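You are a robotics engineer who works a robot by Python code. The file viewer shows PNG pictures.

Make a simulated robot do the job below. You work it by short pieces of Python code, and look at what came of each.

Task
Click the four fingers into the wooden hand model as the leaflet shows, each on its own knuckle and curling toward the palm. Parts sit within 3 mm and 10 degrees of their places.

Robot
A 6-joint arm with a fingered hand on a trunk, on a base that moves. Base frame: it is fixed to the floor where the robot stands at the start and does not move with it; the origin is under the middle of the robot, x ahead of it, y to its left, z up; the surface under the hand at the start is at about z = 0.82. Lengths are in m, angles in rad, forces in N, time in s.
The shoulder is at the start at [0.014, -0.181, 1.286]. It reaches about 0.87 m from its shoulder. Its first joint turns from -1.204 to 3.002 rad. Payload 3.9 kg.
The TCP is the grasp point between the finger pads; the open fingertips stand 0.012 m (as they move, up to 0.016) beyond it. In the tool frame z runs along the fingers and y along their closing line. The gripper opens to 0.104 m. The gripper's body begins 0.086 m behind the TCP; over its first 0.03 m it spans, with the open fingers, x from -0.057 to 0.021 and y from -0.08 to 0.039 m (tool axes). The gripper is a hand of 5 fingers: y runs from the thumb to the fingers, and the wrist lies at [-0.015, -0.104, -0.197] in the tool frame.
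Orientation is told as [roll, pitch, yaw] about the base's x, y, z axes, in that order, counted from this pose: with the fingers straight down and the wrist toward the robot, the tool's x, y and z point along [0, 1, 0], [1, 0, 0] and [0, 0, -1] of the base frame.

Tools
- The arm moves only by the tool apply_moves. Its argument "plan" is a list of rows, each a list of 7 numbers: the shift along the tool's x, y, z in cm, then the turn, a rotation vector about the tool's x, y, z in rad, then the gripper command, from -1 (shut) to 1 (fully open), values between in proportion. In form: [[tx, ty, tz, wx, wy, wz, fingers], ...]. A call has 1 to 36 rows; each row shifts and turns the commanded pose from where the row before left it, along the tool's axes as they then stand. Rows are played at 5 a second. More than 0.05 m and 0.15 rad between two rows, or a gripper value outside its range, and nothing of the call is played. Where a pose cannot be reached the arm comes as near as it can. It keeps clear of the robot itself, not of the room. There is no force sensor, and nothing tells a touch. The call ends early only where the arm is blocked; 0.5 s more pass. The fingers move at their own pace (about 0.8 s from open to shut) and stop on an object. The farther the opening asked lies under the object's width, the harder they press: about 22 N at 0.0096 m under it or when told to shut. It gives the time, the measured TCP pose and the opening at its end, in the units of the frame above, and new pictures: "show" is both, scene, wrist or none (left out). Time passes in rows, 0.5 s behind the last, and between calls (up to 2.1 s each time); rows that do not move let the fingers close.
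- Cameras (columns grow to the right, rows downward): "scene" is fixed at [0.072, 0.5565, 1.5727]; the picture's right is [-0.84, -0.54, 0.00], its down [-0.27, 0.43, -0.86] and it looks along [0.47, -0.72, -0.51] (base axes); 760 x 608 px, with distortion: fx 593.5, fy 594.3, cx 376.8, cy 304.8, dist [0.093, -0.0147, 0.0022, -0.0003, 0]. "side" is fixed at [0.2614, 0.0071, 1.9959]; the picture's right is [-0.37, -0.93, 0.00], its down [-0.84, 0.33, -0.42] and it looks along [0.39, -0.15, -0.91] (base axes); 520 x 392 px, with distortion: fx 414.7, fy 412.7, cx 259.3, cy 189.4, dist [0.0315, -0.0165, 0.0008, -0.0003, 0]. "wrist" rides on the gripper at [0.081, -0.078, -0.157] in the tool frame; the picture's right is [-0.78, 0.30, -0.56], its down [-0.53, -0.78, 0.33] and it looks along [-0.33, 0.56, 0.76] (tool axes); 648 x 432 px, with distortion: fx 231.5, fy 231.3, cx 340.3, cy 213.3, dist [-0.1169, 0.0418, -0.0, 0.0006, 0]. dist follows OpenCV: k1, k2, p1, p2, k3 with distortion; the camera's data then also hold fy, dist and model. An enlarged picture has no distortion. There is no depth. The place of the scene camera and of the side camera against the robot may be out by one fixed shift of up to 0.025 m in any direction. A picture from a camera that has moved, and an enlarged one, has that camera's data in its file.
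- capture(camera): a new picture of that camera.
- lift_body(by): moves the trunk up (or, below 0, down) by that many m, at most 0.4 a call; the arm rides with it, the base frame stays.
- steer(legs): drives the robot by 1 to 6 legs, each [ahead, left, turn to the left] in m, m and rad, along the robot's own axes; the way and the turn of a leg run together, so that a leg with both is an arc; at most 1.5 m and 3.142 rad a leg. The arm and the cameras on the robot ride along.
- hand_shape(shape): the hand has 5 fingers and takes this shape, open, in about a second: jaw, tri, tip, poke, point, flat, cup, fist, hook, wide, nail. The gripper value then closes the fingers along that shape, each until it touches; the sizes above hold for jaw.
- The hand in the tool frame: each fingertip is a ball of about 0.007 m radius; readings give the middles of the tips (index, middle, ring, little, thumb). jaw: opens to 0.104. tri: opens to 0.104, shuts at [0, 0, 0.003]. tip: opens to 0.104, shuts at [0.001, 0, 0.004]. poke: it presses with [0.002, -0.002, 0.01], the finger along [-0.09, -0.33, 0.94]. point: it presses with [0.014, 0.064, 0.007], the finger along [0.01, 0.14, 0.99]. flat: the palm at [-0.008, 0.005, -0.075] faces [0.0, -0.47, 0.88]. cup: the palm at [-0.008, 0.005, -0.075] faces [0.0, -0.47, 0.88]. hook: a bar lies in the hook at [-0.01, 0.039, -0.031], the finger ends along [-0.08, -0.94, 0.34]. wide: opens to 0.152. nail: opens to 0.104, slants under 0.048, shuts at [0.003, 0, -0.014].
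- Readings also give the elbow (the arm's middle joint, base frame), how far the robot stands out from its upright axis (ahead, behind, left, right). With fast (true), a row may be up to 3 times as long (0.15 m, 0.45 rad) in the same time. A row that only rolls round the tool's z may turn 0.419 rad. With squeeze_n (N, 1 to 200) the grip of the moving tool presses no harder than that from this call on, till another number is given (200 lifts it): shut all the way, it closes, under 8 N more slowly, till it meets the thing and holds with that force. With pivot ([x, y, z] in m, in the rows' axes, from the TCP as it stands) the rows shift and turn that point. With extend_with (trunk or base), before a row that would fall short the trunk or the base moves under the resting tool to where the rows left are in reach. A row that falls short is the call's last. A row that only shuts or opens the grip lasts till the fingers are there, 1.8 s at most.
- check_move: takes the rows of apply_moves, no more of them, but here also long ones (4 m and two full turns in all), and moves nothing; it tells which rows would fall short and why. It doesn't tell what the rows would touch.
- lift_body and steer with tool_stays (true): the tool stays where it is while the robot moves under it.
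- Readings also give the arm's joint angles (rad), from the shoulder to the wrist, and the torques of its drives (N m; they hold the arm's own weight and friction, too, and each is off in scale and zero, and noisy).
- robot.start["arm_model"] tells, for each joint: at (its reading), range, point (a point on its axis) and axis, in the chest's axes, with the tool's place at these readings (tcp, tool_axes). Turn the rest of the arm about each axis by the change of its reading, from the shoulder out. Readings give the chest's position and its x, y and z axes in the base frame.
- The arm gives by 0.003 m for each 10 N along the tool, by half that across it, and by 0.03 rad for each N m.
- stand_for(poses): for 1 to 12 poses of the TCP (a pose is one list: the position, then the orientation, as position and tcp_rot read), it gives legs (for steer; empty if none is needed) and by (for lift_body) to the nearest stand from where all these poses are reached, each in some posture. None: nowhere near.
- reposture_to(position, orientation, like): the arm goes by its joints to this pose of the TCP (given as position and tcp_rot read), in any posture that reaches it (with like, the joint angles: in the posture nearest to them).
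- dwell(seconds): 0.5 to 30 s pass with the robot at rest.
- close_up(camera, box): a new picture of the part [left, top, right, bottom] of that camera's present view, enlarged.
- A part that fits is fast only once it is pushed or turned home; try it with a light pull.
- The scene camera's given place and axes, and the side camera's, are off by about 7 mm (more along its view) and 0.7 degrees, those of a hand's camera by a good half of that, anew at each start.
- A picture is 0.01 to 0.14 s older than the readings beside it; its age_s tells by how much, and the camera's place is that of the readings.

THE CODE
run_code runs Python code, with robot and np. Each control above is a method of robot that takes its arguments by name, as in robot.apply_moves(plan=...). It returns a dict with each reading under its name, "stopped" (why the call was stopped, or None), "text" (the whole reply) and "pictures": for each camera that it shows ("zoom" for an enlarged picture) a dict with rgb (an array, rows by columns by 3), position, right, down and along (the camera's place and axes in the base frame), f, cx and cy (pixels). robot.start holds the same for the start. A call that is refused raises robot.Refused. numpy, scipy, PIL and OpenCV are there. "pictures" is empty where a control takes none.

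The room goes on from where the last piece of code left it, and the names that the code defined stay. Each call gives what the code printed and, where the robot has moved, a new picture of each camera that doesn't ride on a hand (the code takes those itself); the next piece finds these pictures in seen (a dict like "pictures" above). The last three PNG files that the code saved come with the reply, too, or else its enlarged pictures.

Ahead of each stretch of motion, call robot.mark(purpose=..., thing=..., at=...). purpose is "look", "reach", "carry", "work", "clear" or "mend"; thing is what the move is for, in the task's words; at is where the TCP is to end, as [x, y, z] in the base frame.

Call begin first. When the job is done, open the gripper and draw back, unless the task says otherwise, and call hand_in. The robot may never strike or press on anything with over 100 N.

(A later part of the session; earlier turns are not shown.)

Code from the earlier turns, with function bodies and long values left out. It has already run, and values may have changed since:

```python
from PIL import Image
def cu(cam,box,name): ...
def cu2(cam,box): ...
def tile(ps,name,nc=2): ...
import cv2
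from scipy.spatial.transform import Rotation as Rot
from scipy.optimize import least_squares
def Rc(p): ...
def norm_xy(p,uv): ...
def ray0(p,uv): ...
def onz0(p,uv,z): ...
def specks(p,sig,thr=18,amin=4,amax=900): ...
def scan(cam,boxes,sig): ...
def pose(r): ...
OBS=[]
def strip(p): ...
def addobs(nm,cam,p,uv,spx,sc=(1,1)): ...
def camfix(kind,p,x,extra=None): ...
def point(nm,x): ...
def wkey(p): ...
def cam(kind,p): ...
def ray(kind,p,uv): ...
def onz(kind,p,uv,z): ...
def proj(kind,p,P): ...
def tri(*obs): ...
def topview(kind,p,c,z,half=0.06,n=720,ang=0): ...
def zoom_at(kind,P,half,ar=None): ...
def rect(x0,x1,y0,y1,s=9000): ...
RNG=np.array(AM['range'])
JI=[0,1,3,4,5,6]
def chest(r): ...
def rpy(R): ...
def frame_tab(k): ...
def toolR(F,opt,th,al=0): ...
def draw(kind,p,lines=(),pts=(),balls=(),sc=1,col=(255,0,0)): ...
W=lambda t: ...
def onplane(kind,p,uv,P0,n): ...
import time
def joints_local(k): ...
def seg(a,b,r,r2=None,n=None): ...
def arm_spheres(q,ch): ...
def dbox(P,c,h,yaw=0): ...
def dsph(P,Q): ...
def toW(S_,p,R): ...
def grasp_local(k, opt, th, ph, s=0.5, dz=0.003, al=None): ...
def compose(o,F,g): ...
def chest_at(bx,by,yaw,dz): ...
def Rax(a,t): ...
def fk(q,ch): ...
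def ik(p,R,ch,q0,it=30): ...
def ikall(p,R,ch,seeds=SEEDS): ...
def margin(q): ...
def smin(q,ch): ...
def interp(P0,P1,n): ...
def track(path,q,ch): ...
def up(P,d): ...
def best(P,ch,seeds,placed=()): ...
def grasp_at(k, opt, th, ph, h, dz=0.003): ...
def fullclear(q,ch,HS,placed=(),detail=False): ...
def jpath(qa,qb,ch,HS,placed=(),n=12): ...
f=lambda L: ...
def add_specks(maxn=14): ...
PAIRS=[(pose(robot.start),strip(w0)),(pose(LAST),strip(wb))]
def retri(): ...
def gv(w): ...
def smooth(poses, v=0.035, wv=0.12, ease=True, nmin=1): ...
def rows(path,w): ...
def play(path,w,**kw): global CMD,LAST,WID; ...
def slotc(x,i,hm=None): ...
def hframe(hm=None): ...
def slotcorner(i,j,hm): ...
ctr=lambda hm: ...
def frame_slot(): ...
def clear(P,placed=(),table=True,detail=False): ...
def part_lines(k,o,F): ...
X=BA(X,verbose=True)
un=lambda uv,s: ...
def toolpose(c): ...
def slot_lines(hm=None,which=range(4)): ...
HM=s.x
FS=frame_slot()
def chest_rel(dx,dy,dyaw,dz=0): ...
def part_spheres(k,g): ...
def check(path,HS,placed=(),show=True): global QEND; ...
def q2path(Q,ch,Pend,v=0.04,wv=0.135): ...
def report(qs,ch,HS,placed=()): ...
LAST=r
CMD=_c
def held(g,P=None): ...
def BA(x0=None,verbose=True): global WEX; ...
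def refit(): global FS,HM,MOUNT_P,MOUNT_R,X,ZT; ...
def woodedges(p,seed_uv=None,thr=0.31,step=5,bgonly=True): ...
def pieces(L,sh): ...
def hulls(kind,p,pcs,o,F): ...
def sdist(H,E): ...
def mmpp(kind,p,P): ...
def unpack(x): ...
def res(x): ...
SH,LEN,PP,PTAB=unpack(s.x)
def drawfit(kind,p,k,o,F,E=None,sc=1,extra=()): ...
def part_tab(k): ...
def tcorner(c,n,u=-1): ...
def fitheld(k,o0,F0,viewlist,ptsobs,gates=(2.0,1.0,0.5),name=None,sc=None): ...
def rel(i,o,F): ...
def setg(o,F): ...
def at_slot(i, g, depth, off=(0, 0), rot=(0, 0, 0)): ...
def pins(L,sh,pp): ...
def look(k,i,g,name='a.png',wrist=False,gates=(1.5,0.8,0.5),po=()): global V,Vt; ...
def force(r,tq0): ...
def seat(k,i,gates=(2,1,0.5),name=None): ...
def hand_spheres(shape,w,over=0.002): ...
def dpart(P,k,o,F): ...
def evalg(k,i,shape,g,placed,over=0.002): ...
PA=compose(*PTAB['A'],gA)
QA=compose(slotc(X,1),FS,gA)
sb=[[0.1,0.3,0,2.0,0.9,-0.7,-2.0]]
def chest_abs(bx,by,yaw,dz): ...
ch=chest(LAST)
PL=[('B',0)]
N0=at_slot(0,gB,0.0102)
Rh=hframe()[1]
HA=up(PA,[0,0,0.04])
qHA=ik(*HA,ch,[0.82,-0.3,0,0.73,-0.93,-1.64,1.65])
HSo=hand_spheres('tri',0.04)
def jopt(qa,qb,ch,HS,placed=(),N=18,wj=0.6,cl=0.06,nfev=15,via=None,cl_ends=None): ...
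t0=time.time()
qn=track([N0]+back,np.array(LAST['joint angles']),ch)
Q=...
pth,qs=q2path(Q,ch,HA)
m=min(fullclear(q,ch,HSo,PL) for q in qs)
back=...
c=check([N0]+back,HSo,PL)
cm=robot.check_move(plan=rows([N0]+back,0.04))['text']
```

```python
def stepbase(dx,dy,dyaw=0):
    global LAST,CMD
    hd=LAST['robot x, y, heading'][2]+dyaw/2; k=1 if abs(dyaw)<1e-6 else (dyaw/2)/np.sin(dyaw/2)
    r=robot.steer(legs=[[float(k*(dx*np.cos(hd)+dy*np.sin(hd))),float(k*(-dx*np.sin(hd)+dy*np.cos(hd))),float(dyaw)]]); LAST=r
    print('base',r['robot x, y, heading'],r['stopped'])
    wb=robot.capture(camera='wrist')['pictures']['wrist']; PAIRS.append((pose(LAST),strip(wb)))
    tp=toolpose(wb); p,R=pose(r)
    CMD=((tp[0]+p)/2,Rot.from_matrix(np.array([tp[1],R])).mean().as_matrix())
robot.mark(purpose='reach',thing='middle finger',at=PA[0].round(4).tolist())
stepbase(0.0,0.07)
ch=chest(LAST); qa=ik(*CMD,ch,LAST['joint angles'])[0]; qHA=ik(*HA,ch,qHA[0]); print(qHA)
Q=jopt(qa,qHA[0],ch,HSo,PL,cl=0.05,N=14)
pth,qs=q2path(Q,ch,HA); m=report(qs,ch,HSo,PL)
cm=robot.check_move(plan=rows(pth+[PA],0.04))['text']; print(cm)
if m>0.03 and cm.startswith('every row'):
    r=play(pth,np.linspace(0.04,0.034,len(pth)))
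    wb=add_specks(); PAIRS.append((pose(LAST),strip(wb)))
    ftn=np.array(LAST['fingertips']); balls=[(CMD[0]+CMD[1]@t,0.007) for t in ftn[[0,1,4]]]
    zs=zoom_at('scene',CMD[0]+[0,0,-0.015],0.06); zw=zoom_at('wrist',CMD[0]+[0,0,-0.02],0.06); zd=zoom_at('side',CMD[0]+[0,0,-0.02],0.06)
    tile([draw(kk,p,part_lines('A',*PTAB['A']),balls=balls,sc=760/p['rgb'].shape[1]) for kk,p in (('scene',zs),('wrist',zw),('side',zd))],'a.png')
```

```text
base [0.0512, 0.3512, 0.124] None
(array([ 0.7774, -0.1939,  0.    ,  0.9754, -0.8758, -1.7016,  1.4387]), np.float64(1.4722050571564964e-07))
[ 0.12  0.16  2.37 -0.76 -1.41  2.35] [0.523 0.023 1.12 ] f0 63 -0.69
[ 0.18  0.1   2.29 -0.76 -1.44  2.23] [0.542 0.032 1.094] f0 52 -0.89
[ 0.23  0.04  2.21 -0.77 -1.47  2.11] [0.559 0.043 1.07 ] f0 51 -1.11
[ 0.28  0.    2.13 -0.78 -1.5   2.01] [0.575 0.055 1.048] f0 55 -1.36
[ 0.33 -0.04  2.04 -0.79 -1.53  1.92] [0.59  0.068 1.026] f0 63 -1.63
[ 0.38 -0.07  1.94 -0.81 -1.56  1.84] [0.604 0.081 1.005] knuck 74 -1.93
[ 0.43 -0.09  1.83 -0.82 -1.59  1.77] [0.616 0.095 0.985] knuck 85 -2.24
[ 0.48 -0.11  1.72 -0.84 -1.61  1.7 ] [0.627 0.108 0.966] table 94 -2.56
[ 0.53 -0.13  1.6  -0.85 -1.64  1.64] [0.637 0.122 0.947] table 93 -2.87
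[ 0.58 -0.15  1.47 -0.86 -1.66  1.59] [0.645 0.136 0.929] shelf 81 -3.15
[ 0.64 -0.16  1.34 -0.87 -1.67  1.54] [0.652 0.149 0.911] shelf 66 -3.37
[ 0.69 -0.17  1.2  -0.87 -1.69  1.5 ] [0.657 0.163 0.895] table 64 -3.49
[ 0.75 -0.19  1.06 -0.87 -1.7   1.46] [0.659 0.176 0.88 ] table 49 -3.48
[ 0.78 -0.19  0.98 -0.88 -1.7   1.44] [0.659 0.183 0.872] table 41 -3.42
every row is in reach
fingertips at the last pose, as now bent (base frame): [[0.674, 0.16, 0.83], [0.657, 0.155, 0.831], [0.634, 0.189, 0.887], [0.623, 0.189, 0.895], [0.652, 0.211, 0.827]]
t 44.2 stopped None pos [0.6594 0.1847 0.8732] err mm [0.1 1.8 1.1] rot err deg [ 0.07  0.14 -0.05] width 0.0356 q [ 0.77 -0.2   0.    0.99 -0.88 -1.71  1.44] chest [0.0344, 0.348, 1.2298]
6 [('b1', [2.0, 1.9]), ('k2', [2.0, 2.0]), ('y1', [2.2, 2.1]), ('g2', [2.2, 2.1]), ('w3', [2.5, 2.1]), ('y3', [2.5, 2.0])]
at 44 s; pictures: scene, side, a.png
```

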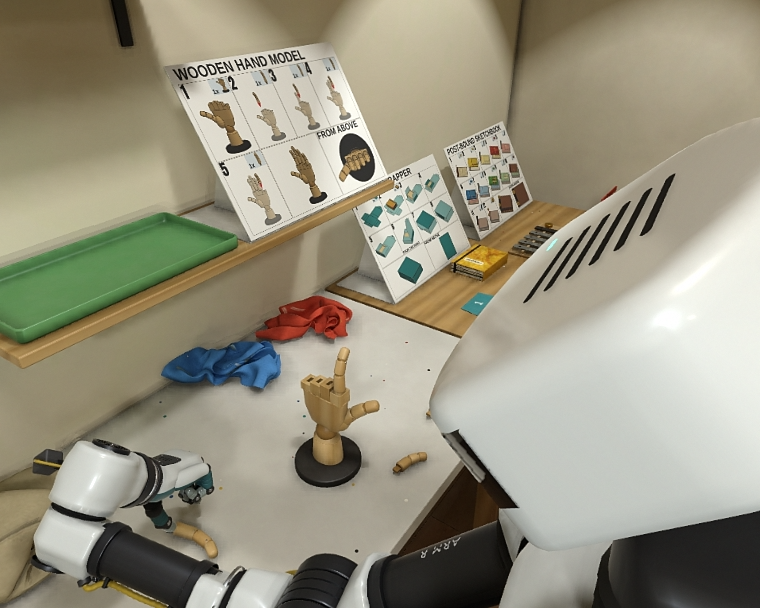

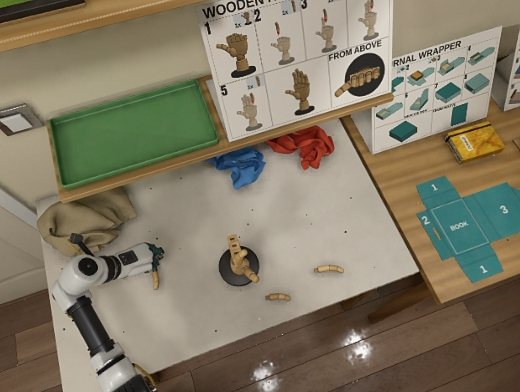

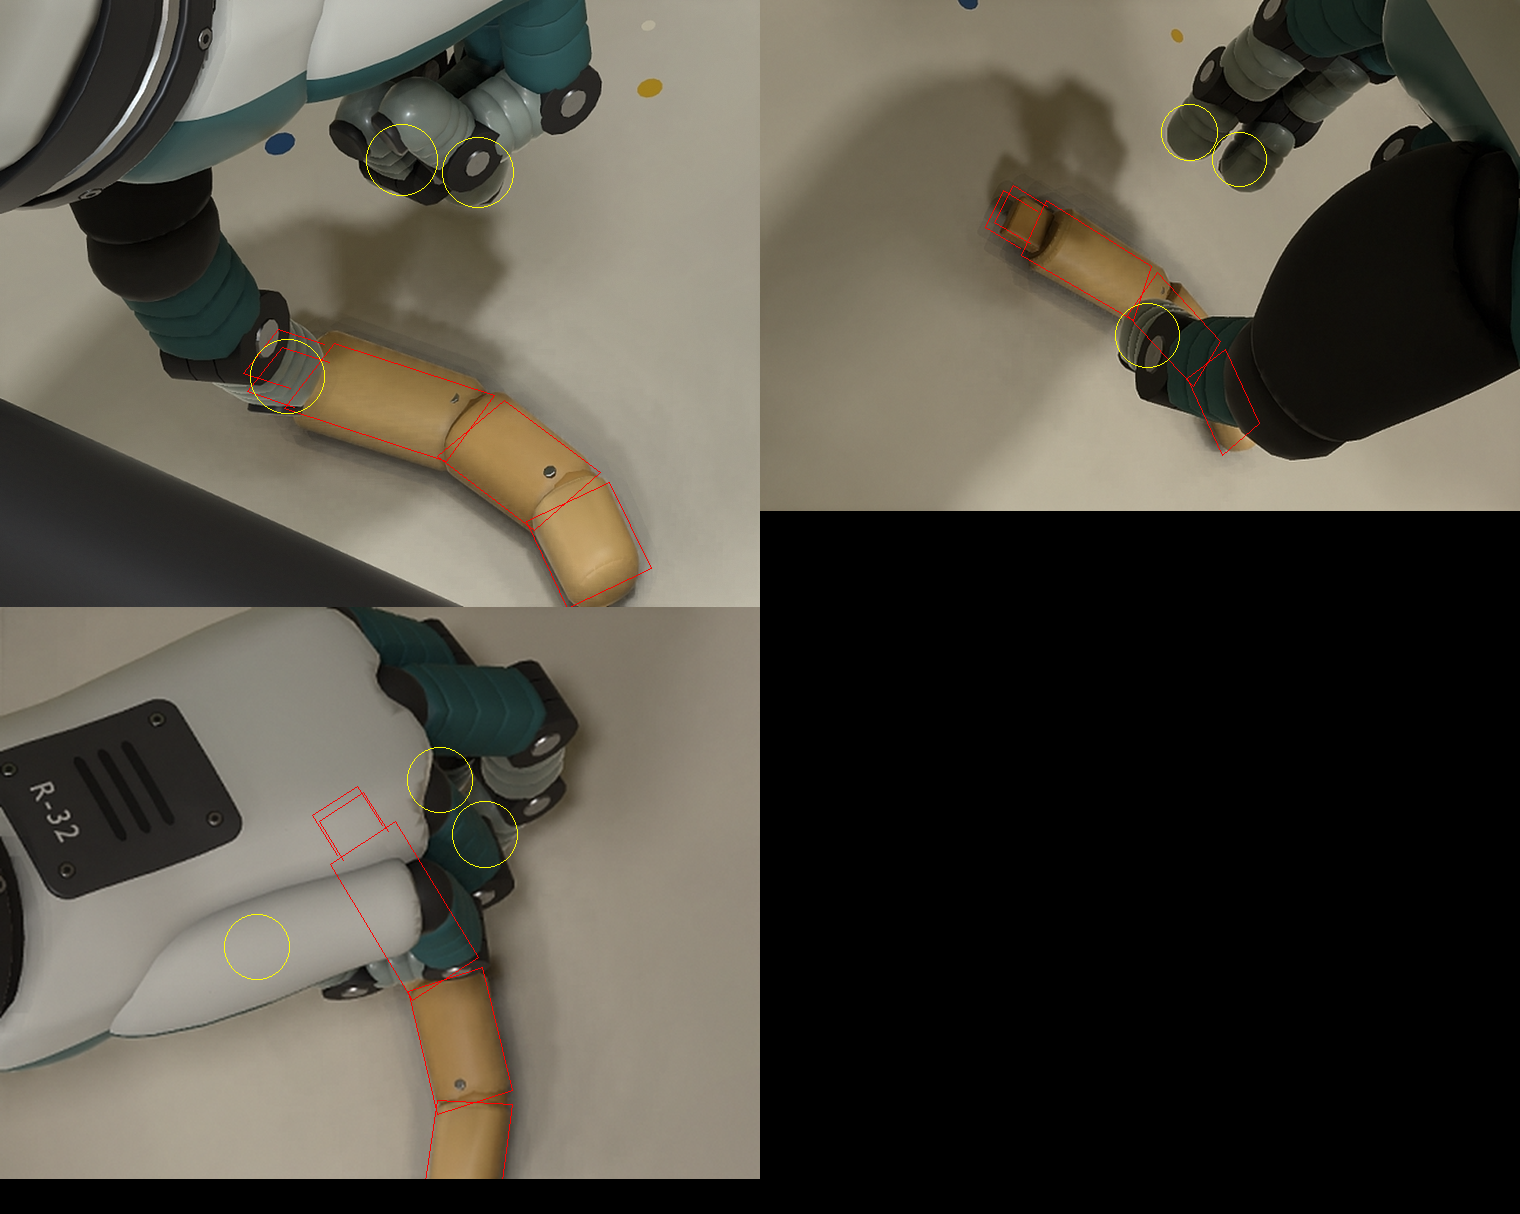

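```python
def pnp(base,extra=()):
    key=wkey(base); os=[o for o in OBS if o[1]=='wrist' and wkey(o[2])==key]
    def res(ex):
        c,R=camfix('wrist',base,X,ex); r=[ex/[.0012,.0012,.0012,.0016,.0016,.0016]]
        for o in os:
            q=R@(point(o[0],X)-c); r.append((q[:2]/q[2]-o[3])/o[4])
        for p,P,uv,sg in extra:
            q=R@(P-c); r.append((q[:2]/q[2]-norm_xy(p,uv)[0])/sg)
        return np.concatenate(r)
    s=least_squares(res,np.zeros(6),x_scale=1e-3,loss='soft_l1',f_scale=2); WEX[key]=s.x
    tp=toolpose(base); print('extra',s.x*1000,'tool-CMD mm',((tp[0]-CMD[0])*1000).round(2),np.degrees(Rot.from_matrix(tp[1]@CMD[1].T).as_rotvec()).round(2)); return tp
tp=pnp(wb)
balls=[(tp[0]+tp[1]@t,0.007) for t in ftn[[0,1,4]]]
tile([draw('scene',zs,balls=balls),drawfit('wrist',zw,'A',*PTAB['A'],sc=1.4)],'a.png')
print(ftn)
```

```text
extra [ 3.3351  0.4152 -0.2441 -0.0402 -0.217  -0.7641] tool-CMD mm [2.81 1.1  0.73] [ 0.1   0.17 -0.09]
[[ 0.0081  0.0236  0.0036]
 [-0.0082  0.0256  0.0041]
 [-0.0254 -0.0075 -0.055 ]
 [-0.0359 -0.0087 -0.0622]
 [ 0.0001 -0.0265  0.0032]]
at 44 s; pictures: a.png
```

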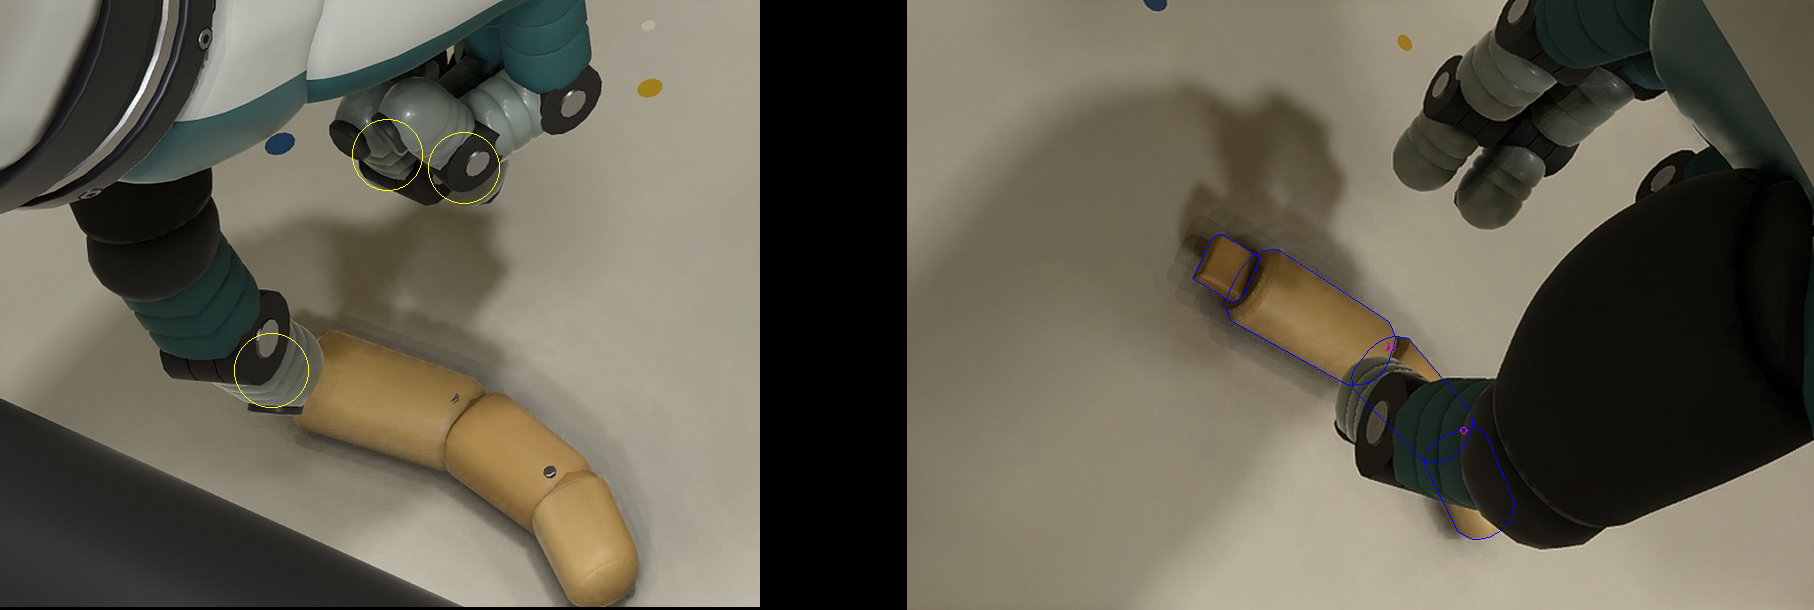

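```python
dl=np.array([0.0014,0.0012,0.0008]); CMD=(CMD[0]+dl,CMD[1]); tq0=np.array(LAST['joint torques'])
path=[up(PA,[0,0,0.024]),up(PA,[0,0,0.009]),up(PA,[0,0,0.002]),PA,PA,PA,PA]
robot.mark(purpose='reach',thing='middle finger',at=PA[0].round(4).tolist())
r=play(path,[0.032]*4+[0.022,0.014,0.007]); print(r['fingertips'],force(r,tq0))
wb=add_specks(); PAIRS.append((pose(LAST),strip(wb))); tp=pnp(wb)
zs=zoom_at('scene',CMD[0]+[-0.015,0,0.0],0.05); zw=zoom_at('wrist',CMD[0],0.04)
tile([drawfit('scene',zs,'A',*PTAB['A']),drawfit('wrist',zw,'A',*PTAB['A'],sc=1.4)],'a.png')
```

```text
t 47.2 stopped None pos [0.659  0.1837 0.8311] err mm [-0.3  0.8 -1. ] rot err deg [ 0.17 -0.01 -0.04] width 0.018 q [ 0.74 -0.19  0.    0.9  -0.87 -1.63  1.52] chest [0.0341, 0.348, 1.2298]
[[0.0083, 0.0145, 0.0028], [-0.0076, 0.0152, 0.0022], [-0.0251, -0.0058, -0.0662], [-0.037, -0.0056, -0.0701], [0.0007, -0.0106, 0.0006]] (array([ 1.5793, -0.2786,  1.0036]), array([-0.71, -0.5 , -1.05,  0.21, -0.34, -0.05]))
6 [('y0', [2.2, 1.4]), ('k2', [1.9, 1.7]), ('g2', [1.8, 1.9]), ('w3', [1.8, 2.3]), ('y3', [1.7, 2.3]), ('b3', [2.0, 2.5])]
extra [ 3.0143 -0.3366  0.5249  1.6964 -0.7225 -0.9876] tool-CMD mm [ 2.11  0.53 -0.44] [ 0.17 -0.01 -0.17]
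at 47 s; pictures: scene, side, a.png
```

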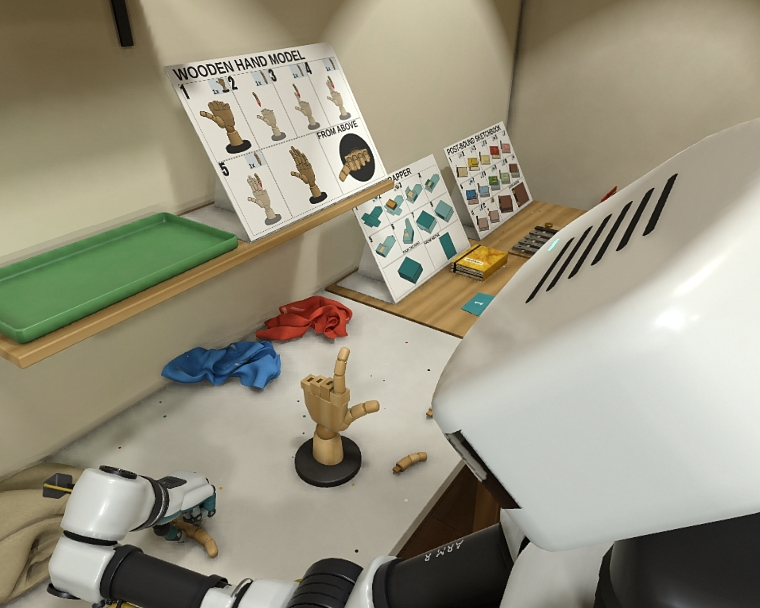

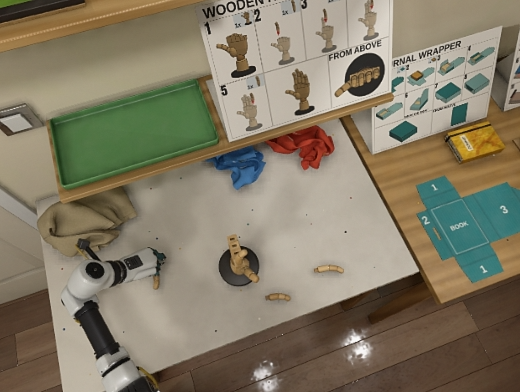

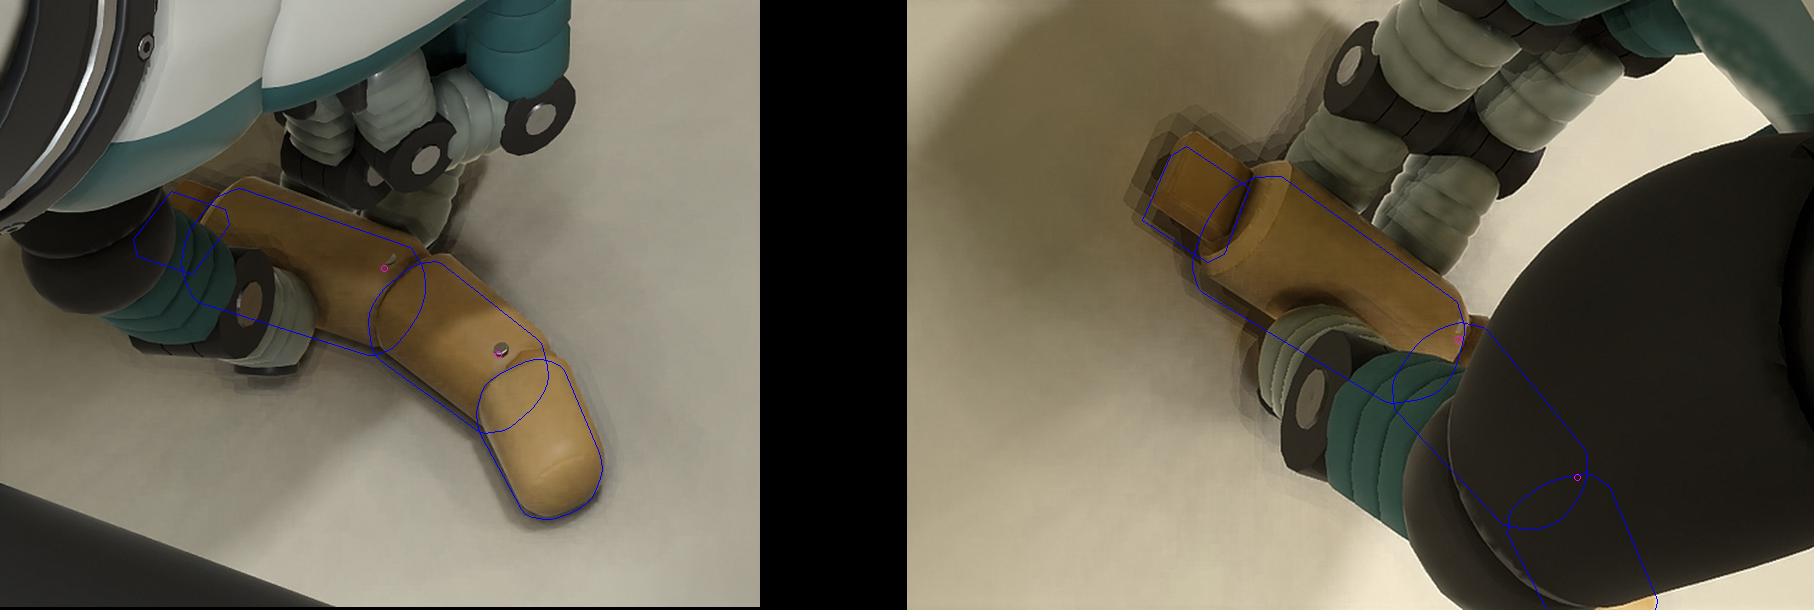

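```python
zd=zoom_at('side',CMD[0]+[-0.025,0,0.0],0.05)
oh,Fh=fitheld('A',*PTAB['A'],[('scene',zs,None),('wrist',zw,None),('side',zd,None)],[('scene',zs,'p1',(391,259),.25),('scene',zs,'p2',(501,349),.25)],gates=(2.5,1.5,0.8,0.5),name='a.png')
gA=setg(oh,Fh); print(gA[0],np.degrees(Rot.from_matrix(gA[1].T@grasp_at('A',2,np.radians(-3),np.radians(-4),0.021,0.0002)[1]).as_rotvec()))
def held_spheres(k,g):
    J=joints_local(k); L=np.vstack([seg(J[i]+(J[i+1]-J[i])*(0.2 if i==0 else 0),J[i+1],SH[i]) for i in range(3)]+[seg([-0.008,-0.003,0],[0,-0.003,0],0.0026),seg([-0.008,0.003,0],[0,0.003,0],0.0026)])
    return np.c_[(L[:,:3]-g[0])@g[1],L[:,3]]
def thread(k,i,g,HS,placed,top,N=12,want=0.009,init=None):
    hs=0.0015+(top-0.0015)*np.linspace(0,1,N+1)**1.25
    HSn=HS[(HS[:,2]>-0.125)]; PS=held_spheres(k,g); cache={}
    def cl(h,v):
        key=(h,v.tobytes())
        if key not in cache:
            P=at_slot(i,g,-h,v[:2]/1000,(v[2],v[3],v[4])); W_=toW(HSn,*P); W2=toW(PS,*P)
            d=[dpart(W_,kk,slotc(X,ii),FS).min() for kk,ii in placed]+[min(dpart(W2,kk,slotc(X,ii),FS).min() for kk,ii in placed)]
            d.append(min(dbox(W2,slotc(X,j)-[0,0,0.06],np.array([0.0107,0.0135,0.06]),HM[2]).min() for j in range(4) if j!=i))
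            cache[key]=np.array(d)
        return cache[key]
    def res(x):
        Vv=np.vstack([np.zeros(5),x.reshape(-1,5)]); r=[]
        for h,v in zip(hs[1:],Vv[1:]): r.append(np.minimum(cl(h,v)-min(want,0.003+h*0.25),0)/0.0005)
        r.append((np.diff(Vv,axis=0)/np.sqrt(np.diff(hs)/0.006)[:,None]/[3,4,4,3,3]).ravel()); r.append((np.diff(Vv,2,axis=0)/2.5).ravel())
        return np.concatenate(r)
    x0=np.zeros((N,5)); x0[:,0]=np.minimum(hs[1:]*300,5); x0[:,2]=np.minimum(hs[1:]*500,20)
    s=least_squares(res,x0.ravel() if init is None else init[1:].ravel(),diff_step=None,max_nfev=25)
    Vv=np.vstack([np.zeros(5),s.x.reshape(-1,5)])
    for h,v in zip(hs,Vv): print(round(h*1000,1),v.round(1),(cl(h,v)*1000).round(1))
    return hs,Vv
HSA=hand_spheres('tri',0.0115); HSA[:,1]+=0.002*np.clip((HSA[:,2]+0.08)/0.08,0,1)
t0=time.time(); hsA,VA=thread('A',1,gA,HSA,PL,0.075); print(time.time()-t0)
```

```text
fit dx [ 0.38 -2.86 -0.01] rot [ 0.84  0.27 -1.46] wrist off [ 0.21  0.21 -0.21] sd [0.11 0.24 0.51] [1.47 0.43 0.21] n [67, 13, 62]
[ 0.0206  0.0026 -0.0036] [ 0.9391 -0.1679  1.4178]
1.5 [0. 0. 0. 0. 0.] [ 2.9  4.3 11.4]
4.8 [1.8 1.1 2.9 0.6 0.1] [ 4.   6.2 12.6]
9.3 [3.6 1.8 6.1 1.2 0.4] [ 5.2  8.5 15.5]
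14.5 [5.6 2.4 9.4 1.7 0.7] [ 6.2 10.9 19.6]
20.1 [ 6.9  1.9 12.6  1.9  1. ] [ 6.6 12.3 24.7]
26.1 [ 8.7  1.3 15.7  2.2  1.5] [ 6.8 14.2 30.3]
32.4 [ 9.2 -0.1 18.4  2.2  2.1] [ 6.9 14.8 36.4]
39.0 [ 9.2 -1.8 20.5  1.5  2.9] [ 8.  15.  42.8]
45.8 [ 9.  -2.4 22.2  0.7  3.3] [ 9.  14.9 49.5]
52.8 [ 8.7 -1.3 23.3  0.1  3. ] [ 9.3 15.4 56.5]
60.0 [ 8.6 -0.4 23.9 -0.2  2.8] [11.5 17.6 63.6]
67.4 [ 8.5  0.1 24.2 -0.4  2.7] [15.4 21.3 71. ]
75.0 [ 8.5  0.5 24.5 -0.5  2.6] [20.2 24.5 78.6]
4.620295524597168
at 47 s; pictures: a.png
```

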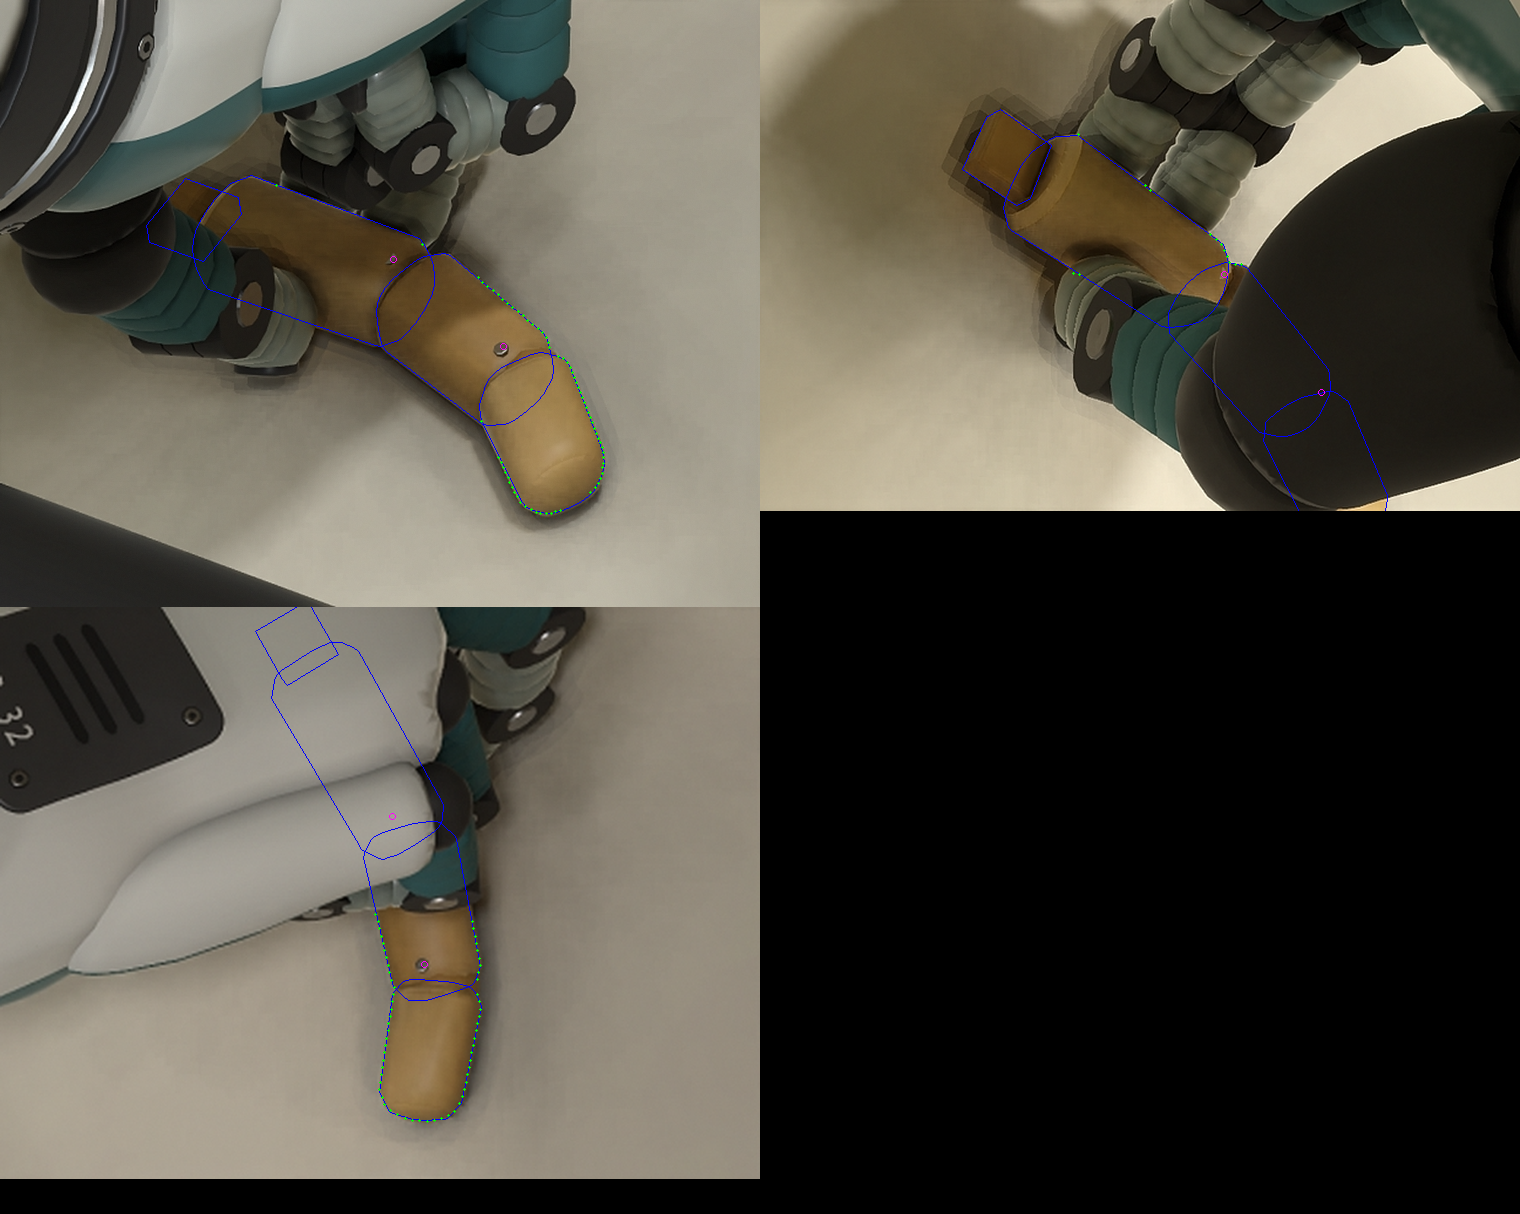

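```python
def tposes(i,g,hs,Vv): return [at_slot(i,g,-h,v[:2]/1000,tuple(v[2:])) for h,v in zip(hs,Vv)]
TA_=tposes(1,gA,hsA,VA); HSAh=np.vstack([HSA,held_spheres('A',gA)])
ST2=(-0.05,0.18,-0.05,0); ch2=chest_abs(*ST2); ch=chest(LAST)
qT=ik(*TA_[-1],ch2,sb[0]); print(qT, TA_[-1][0])
qs=track(TA_[::-1]+[at_slot(1,gA,0.016)],qT[0],ch2)
for q in qs[::3]+qs[-1:]: print(q[JI].round(2),round(smin(q,ch2),3),round(clear(arm_spheres(q,ch2),PL)*1000))
qg=ik(*CMD,ch,LAST['joint angles'])[0]
for qm in ([0.45,0.05,0,1.9,-0.1,-1.2,0.2],[0.4,0.1,0,2.05,0.0,-1.1,0.0],[0.5,0.0,0,2.0,-0.2,-1.3,0.4],[0.35,0.1,0,2.2,0.2,-1.0,-0.5]):
    qm=np.array(qm); b=LAST['robot x, y, heading']; o=[]
    for t in np.linspace(0,1,7):
        c_=chest_rel((ST2[0]-b[0])*t,(ST2[1]-b[1])*t,(ST2[2]-b[2])*t); o.append(round(fullclear(qm,c_,HSAh,PL)*1000))
    print(qm,fk(qm,ch)[0],fk(qm,ch2)[0],o)
```

```text
(array([ 0.351 ,  0.5264,  0.    ,  1.8519,  1.8509, -0.5364, -2.331 ]), np.float64(1.9655561526661402e-06)) [ 0.5647 -0.0661  1.0978]
[ 0.35  0.53  1.85  1.85 -0.54 -2.33] 0.035 111
[ 0.34  0.53  1.81  1.92 -0.57 -2.42] 0.037 106
[ 0.33  0.49  1.82  1.74 -0.62 -2.34] 0.041 105
[ 0.31  0.44  1.86  1.52 -0.68 -2.31] 0.047 106
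[ 0.29  0.41  1.9   1.37 -0.74 -2.35] 0.052 110
[ 0.27  0.41  1.87  1.41 -0.73 -2.42] 0.051 104
[ 0.45  0.05  0.    1.9  -0.1  -1.2   0.2 ] [0.6821 0.1643 0.9985] [ 0.5391 -0.1131  0.9985] [89, 95, 46, -1, -10, -7, 20]
[ 0.4   0.1   0.    2.05  0.   -1.1   0.  ] [0.6713 0.1628 1.0488] [ 0.5282 -0.1127  1.0488] [74, 95, 61, 34, 18, -8, 12]
[ 0.5  0.   0.   2.  -0.2 -1.3  0.4] [0.6703 0.1696 1.0551] [ 0.5284 -0.1059  1.0551] [72, 93, 67, 26, -4, -10, 6]
[ 0.35  0.1   0.    2.2   0.2  -1.   -0.5 ] [0.6531 0.1918 1.0951] [ 0.5153 -0.081   1.0951] [86, 107, 117, 73, 40, 23, 22]
at 47 s; pictures: none, as the robot has not moved
```

```python
b=LAST['robot x, y, heading']; chs=[chest_rel((ST2[0]-b[0])*t,(ST2[1]-b[1])*t,(ST2[2]-b[2])*t) for t in np.linspace(0,1,9)]
def res(x):
    q=np.zeros(7); q[JI]=x; r=[(q-qg)[JI]*[2,2,2,1,1,1]*0.8,(q-qT[0])[JI]*[2,2,2,1,1,1]]
    r.append([min(fullclear(q,c_,HSAh[::2],PL)-0.06,0)/0.004 for c_ in chs]); r.append([min(0,q[1]-0.06)/0.01])
    return np.concatenate(r)
qm=np.zeros(7); qm[JI]=least_squares(res,[0.5,0.15,2.15,0.4,-1.0,-0.7]).x
print(qm,fk(qm,ch)[0],fk(qm,ch2)[0],[round(fullclear(qm,c_,HSAh,PL)*1000) for c_ in chs])
L1=[up(CMD,[0,0,0.008]),up(CMD,[-0.003,0,0.03])]; ql=track(L1,qg,ch)
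Q=jopt(ql[-1],qm,ch,HSAh,PL,cl=0.05,N=14); pth,qs=q2path(Q,ch,fk(qm,ch)[:2]); m=report(qs,ch,HSAh,PL)
cm=robot.check_move(plan=rows(L1+pth,0.007))['text']; print(cm,len(pth))
```

```text
[ 0.6596  0.1257  0.      1.8157  1.0527 -1.3139 -0.8572] [0.6737 0.3442 1.0749] [0.5619 0.0656 1.0749] [60, 66, 75, 86, 77, 63, 60, 68, 62]
[ 0.74 -0.19  1.03 -0.84 -1.66  1.38] [0.661 0.186 0.867] table 34 -3.47
[ 0.73 -0.19  1.12 -0.79 -1.62  1.25] [0.668 0.192 0.877] table 44 -3.48
[ 0.71 -0.18  1.2  -0.72 -1.58  1.11] [0.674 0.198 0.888] table 53 -3.45
[ 0.69 -0.18  1.28 -0.66 -1.55  0.99] [0.68  0.204 0.899] table 62 -3.38
[ 0.68 -0.18  1.36 -0.59 -1.52  0.86] [0.684 0.21  0.909] table 71 -3.28
[ 0.66 -0.17  1.43 -0.51 -1.48  0.74] [0.687 0.217 0.92 ] table 80 -3.16
[ 0.65 -0.16  1.5  -0.43 -1.46  0.62] [0.69  0.224 0.931] table 88 -3.03
[ 0.63 -0.15  1.56 -0.34 -1.43  0.5 ] [0.691 0.232 0.941] table 97 -2.9
[ 0.62 -0.14  1.61 -0.25 -1.41  0.38] [0.693 0.24  0.952] shelf 98 -2.78
[ 0.61 -0.13  1.66 -0.16 -1.39  0.27] [0.694 0.248 0.962] shelf 90 -2.67
[ 0.61 -0.11  1.7  -0.06 -1.37  0.16] [0.694 0.257 0.973] shelf 84 -2.57
[ 0.6  -0.09  1.74  0.05 -1.36  0.05] [0.695 0.266 0.983] shelf 79 -2.49
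[ 0.6  -0.07  1.77  0.16 -1.35 -0.05] [0.694 0.275 0.993] shelf 71 -2.43
[ 0.6  -0.05  1.8   0.27 -1.34 -0.16] [0.693 0.285 1.003] shelf 63 -2.38
[ 0.6  -0.03  1.81  0.38 -1.33 -0.27] [0.692 0.295 1.013] shelf 56 -2.34
[ 0.6  -0.    1.83  0.5  -1.32 -0.37] [0.69  0.304 1.023] shelf 52 -2.32
[ 0.61  0.02  1.83  0.61 -1.32 -0.48] [0.687 0.314 1.033] shelf 51 -2.3
[ 0.62  0.05  1.83  0.73 -1.32 -0.58] [0.684 0.323 1.043] shelf 51 -2.3
[ 0.64  0.08  1.83  0.86 -1.32 -0.69] [0.681 0.332 1.055] shelf 51 -2.3
[ 0.65  0.11  1.82  0.98 -1.31 -0.8 ] [0.677 0.34  1.068] shelf 55 -2.31
[ 0.66  0.13  1.82  1.05 -1.31 -0.86] [0.674 0.344 1.075] shelf 60 -2.31
every row is in reach
fingertips at the last pose, as now bent (base frame): [[0.669, 0.36, 1.079], [0.683, 0.353, 1.084], [0.661, 0.297, 1.125], [0.669, 0.29, 1.132], [0.67, 0.337, 1.066]] 21
at 47 s; pictures: scene, side
```

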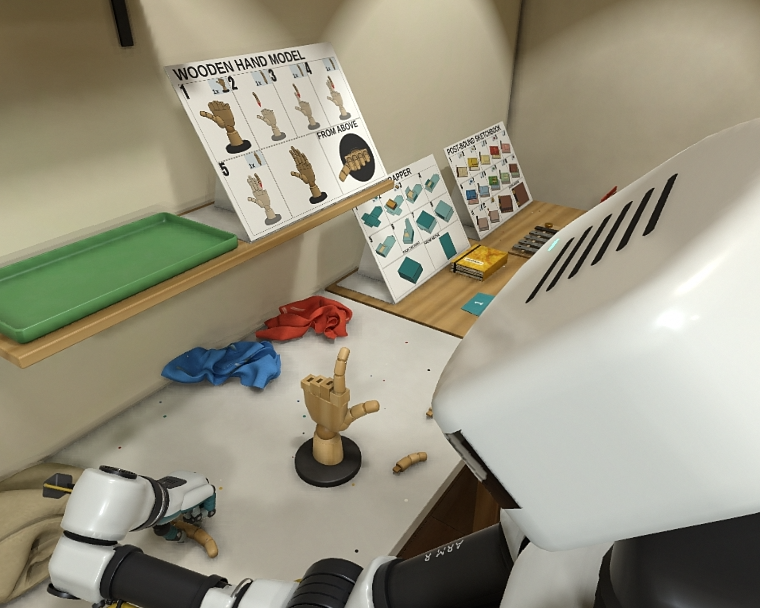

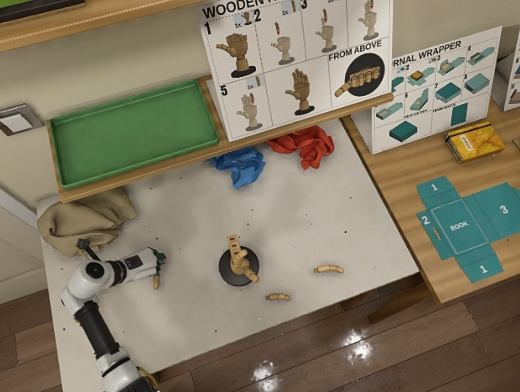

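```python
robot.mark(purpose='carry',thing='middle finger',at=QA[0].round(4).tolist())
r=play(L1+pth,0.007); print(r['fingertips'])
if r['stopped'] is None and r['width']>0.011:
    b=LAST['robot x, y, heading']; stepbase(ST2[0]-b[0],ST2[1]-b[1],ST2[2]-b[2])
    print(LAST['text'])
    ch=chest(LAST); qa=ik(*CMD,ch,LAST['joint angles'])[0]; qT=ik(*TA_[-1],ch,qT[0]); print(qT)
    Q=jopt(qa,qT[0],ch,HSAh,PL,cl=0.04,N=14,via=[(qa+qT[0])/2+[0.12,0,0,0.1,0,0,0]]); pth,qs=q2path(Q,ch,TA_[-1]); m=report(qs,ch,HSAh,PL)
    print(robot.check_move(plan=rows(pth+TA_[-2::-1]+[at_slot(1,gA,0.016)],0.007))['text'])
    zw=zoom_at('wrist',CMD[0],0.05); Image.fromarray(drawfit('wrist',zw,'A',*held(gA),sc=1.3)).save('a.png')
```

```text
t 52.6 stopped None pos [0.6738 0.3438 1.0738] err mm [ 0.1 -0.4 -1.1] rot err deg [ 0.04 -0.1   0.2 ] width 0.0167 q [ 0.66  0.12  0.    1.82  1.04 -1.32 -0.86] chest [0.0338, 0.3477, 1.2272]
[[0.0064, 0.0142, 0.0034], [-0.0079, 0.0138, 0.003], [-0.0252, -0.0039, -0.0661], [-0.0369, -0.0051, -0.0713], [0.0007, -0.0106, 0.0006]]
base [-0.0497, 0.1793, -0.056] None
time: 55.0
position: [0.5593, 0.0639, 1.0744]
tcp_rot: [-0.391, -0.672, 1.191]
width: 0.0167
shape: tri
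fingertips: [[0.0064, 0.0142, 0.0034], [-0.0079, 0.0138, 0.003], [-0.0252, -0.0039, -0.0661], [-0.0369, -0.0051, -0.0713], [0.0007, -0.0106, 0.0006]]
joint angles: [0.661, 0.117, 0.0, 1.824, 1.042, -1.325, -0.852]
joint torques: [15.78, 0.05, -0.58, 6.73, 0.22, 1.09, 0.06]
elbow: [0.1706, -0.0506, 0.9775]
trunk travel left (down, up): [-0.332, 0.125]
robot x, y, heading: [-0.0497, 0.1793, -0.056]
stands out: [0.642, 0.322, 0.289, 0.307]
chest position: [-0.0669, 0.1797, 1.2287]
chest axes: [[0.9976, -0.0527, -0.0438], [0.0529, 0.9986, 0.0028], [0.0436, -0.0051, 0.999]]
(array([ 0.3522,  0.5243,  0.    ,  1.856 ,  1.8402, -0.5378, -2.3212]), np.float64(1.139523376946236e-05))
[ 0.64  0.16  1.84  1.09 -1.27 -0.91] [0.561 0.055 1.078] f0 63 -2.23
[ 0.62  0.22  1.86  1.16 -1.2  -1.03] [0.563 0.039 1.087] f0 56 -2.11
[ 0.59  0.28  1.87  1.24 -1.12 -1.15] [0.564 0.024 1.096] f0 48 -1.98
[ 0.57  0.34  1.88  1.31 -1.03 -1.28] [0.564 0.008 1.105] f0 42 -1.84
[ 0.54  0.39  1.89  1.39 -0.95 -1.42] [ 0.565 -0.007  1.114] f0 41 -1.69
[ 0.52  0.44  1.89  1.47 -0.87 -1.58] [ 0.565 -0.022  1.121] f0 41 -1.53
[ 0.48  0.49  1.89  1.56 -0.78 -1.75] [ 0.566 -0.037  1.125] f0 41 -1.38
[ 0.45  0.52  1.88  1.66 -0.69 -1.94] [ 0.567 -0.051  1.126] f0 42 -1.22
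[ 0.4   0.53  1.87  1.76 -0.6  -2.16] [ 0.566 -0.062  1.116] f0 34 -1.05
[ 0.35  0.52  1.86  1.84 -0.54 -2.32] [ 0.565 -0.066  1.098] f0 20 -0.94
every row is in reach
fingertips at the last pose, as now bent (base frame): [[0.561, -0.038, 1.004], [0.56, -0.038, 1.019], [0.49, -0.056, 1.033], [0.485, -0.057, 1.045], [0.559, -0.063, 1.011]]
at 55 s; pictures: scene, side, a.png
```

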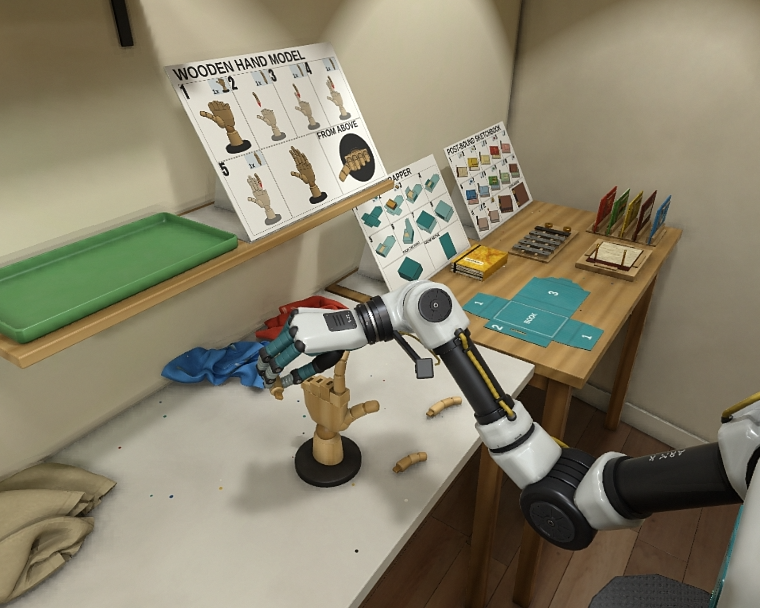

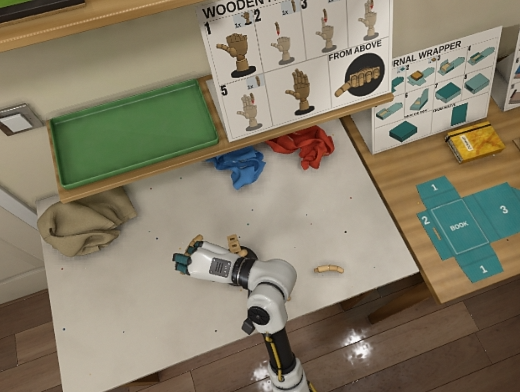

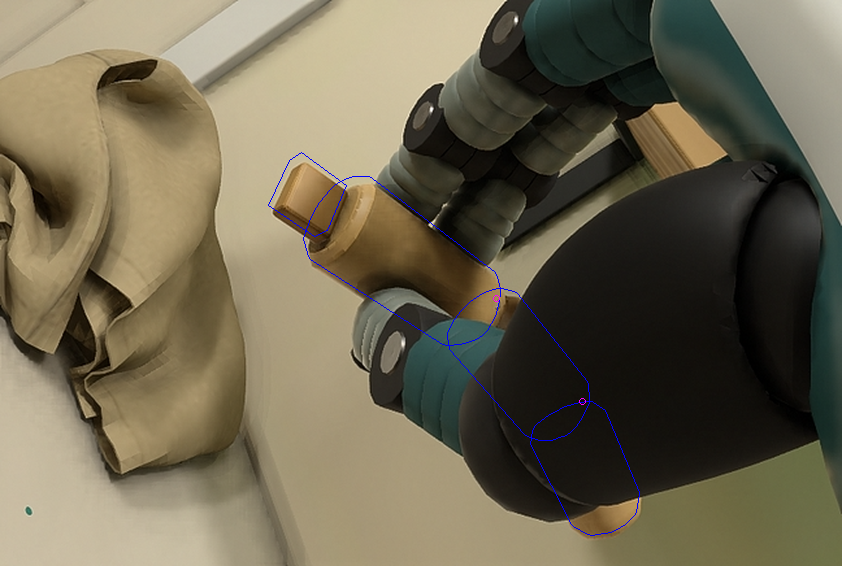

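```python
robot.mark(purpose='carry',thing='middle finger',at=QA[0].round(4).tolist())
r=play(pth,0.007); print(r['fingertips'])
wb=add_specks(); PAIRS.append((pose(LAST),strip(wb))); tp=pnp(wb)
oh,Fh=held(gA); c=oh+Fh@[0.03,0.005,0]
V={'scene':zoom_at('scene',c,0.06),'wrist':zoom_at('wrist',c-[0,0,0.02],0.07),'side':zoom_at('side',c,0.055)}
tile([drawfit(kk,V[kk],'A',oh,Fh,sc=760/V[kk]['rgb'].shape[1],extra=slot_lines()) for kk in V],'a.png')
```

```text
t 57.5 stopped None pos [ 0.5645 -0.0644  1.0964] err mm [-0.2  1.7 -1.4] rot err deg [-0.31  0.11  0.11] width 0.0163 q [ 0.36  0.51  0.    1.86  1.79 -0.55 -2.29] chest [-0.0672, 0.1795, 1.2287]
[[0.0078, 0.0153, 0.0034], [-0.0092, 0.0135, 0.0024], [-0.0252, -0.0039, -0.0661], [-0.0369, -0.0051, -0.0713], [0.0007, -0.0106, 0.0006]]
0 []
extra [0. 0. 0. 0. 0. 0.] tool-CMD mm [ 0.1   0.67 -0.6 ] [-0.36  0.07  0.06]
at 58 s; pictures: scene, side, a.png
```

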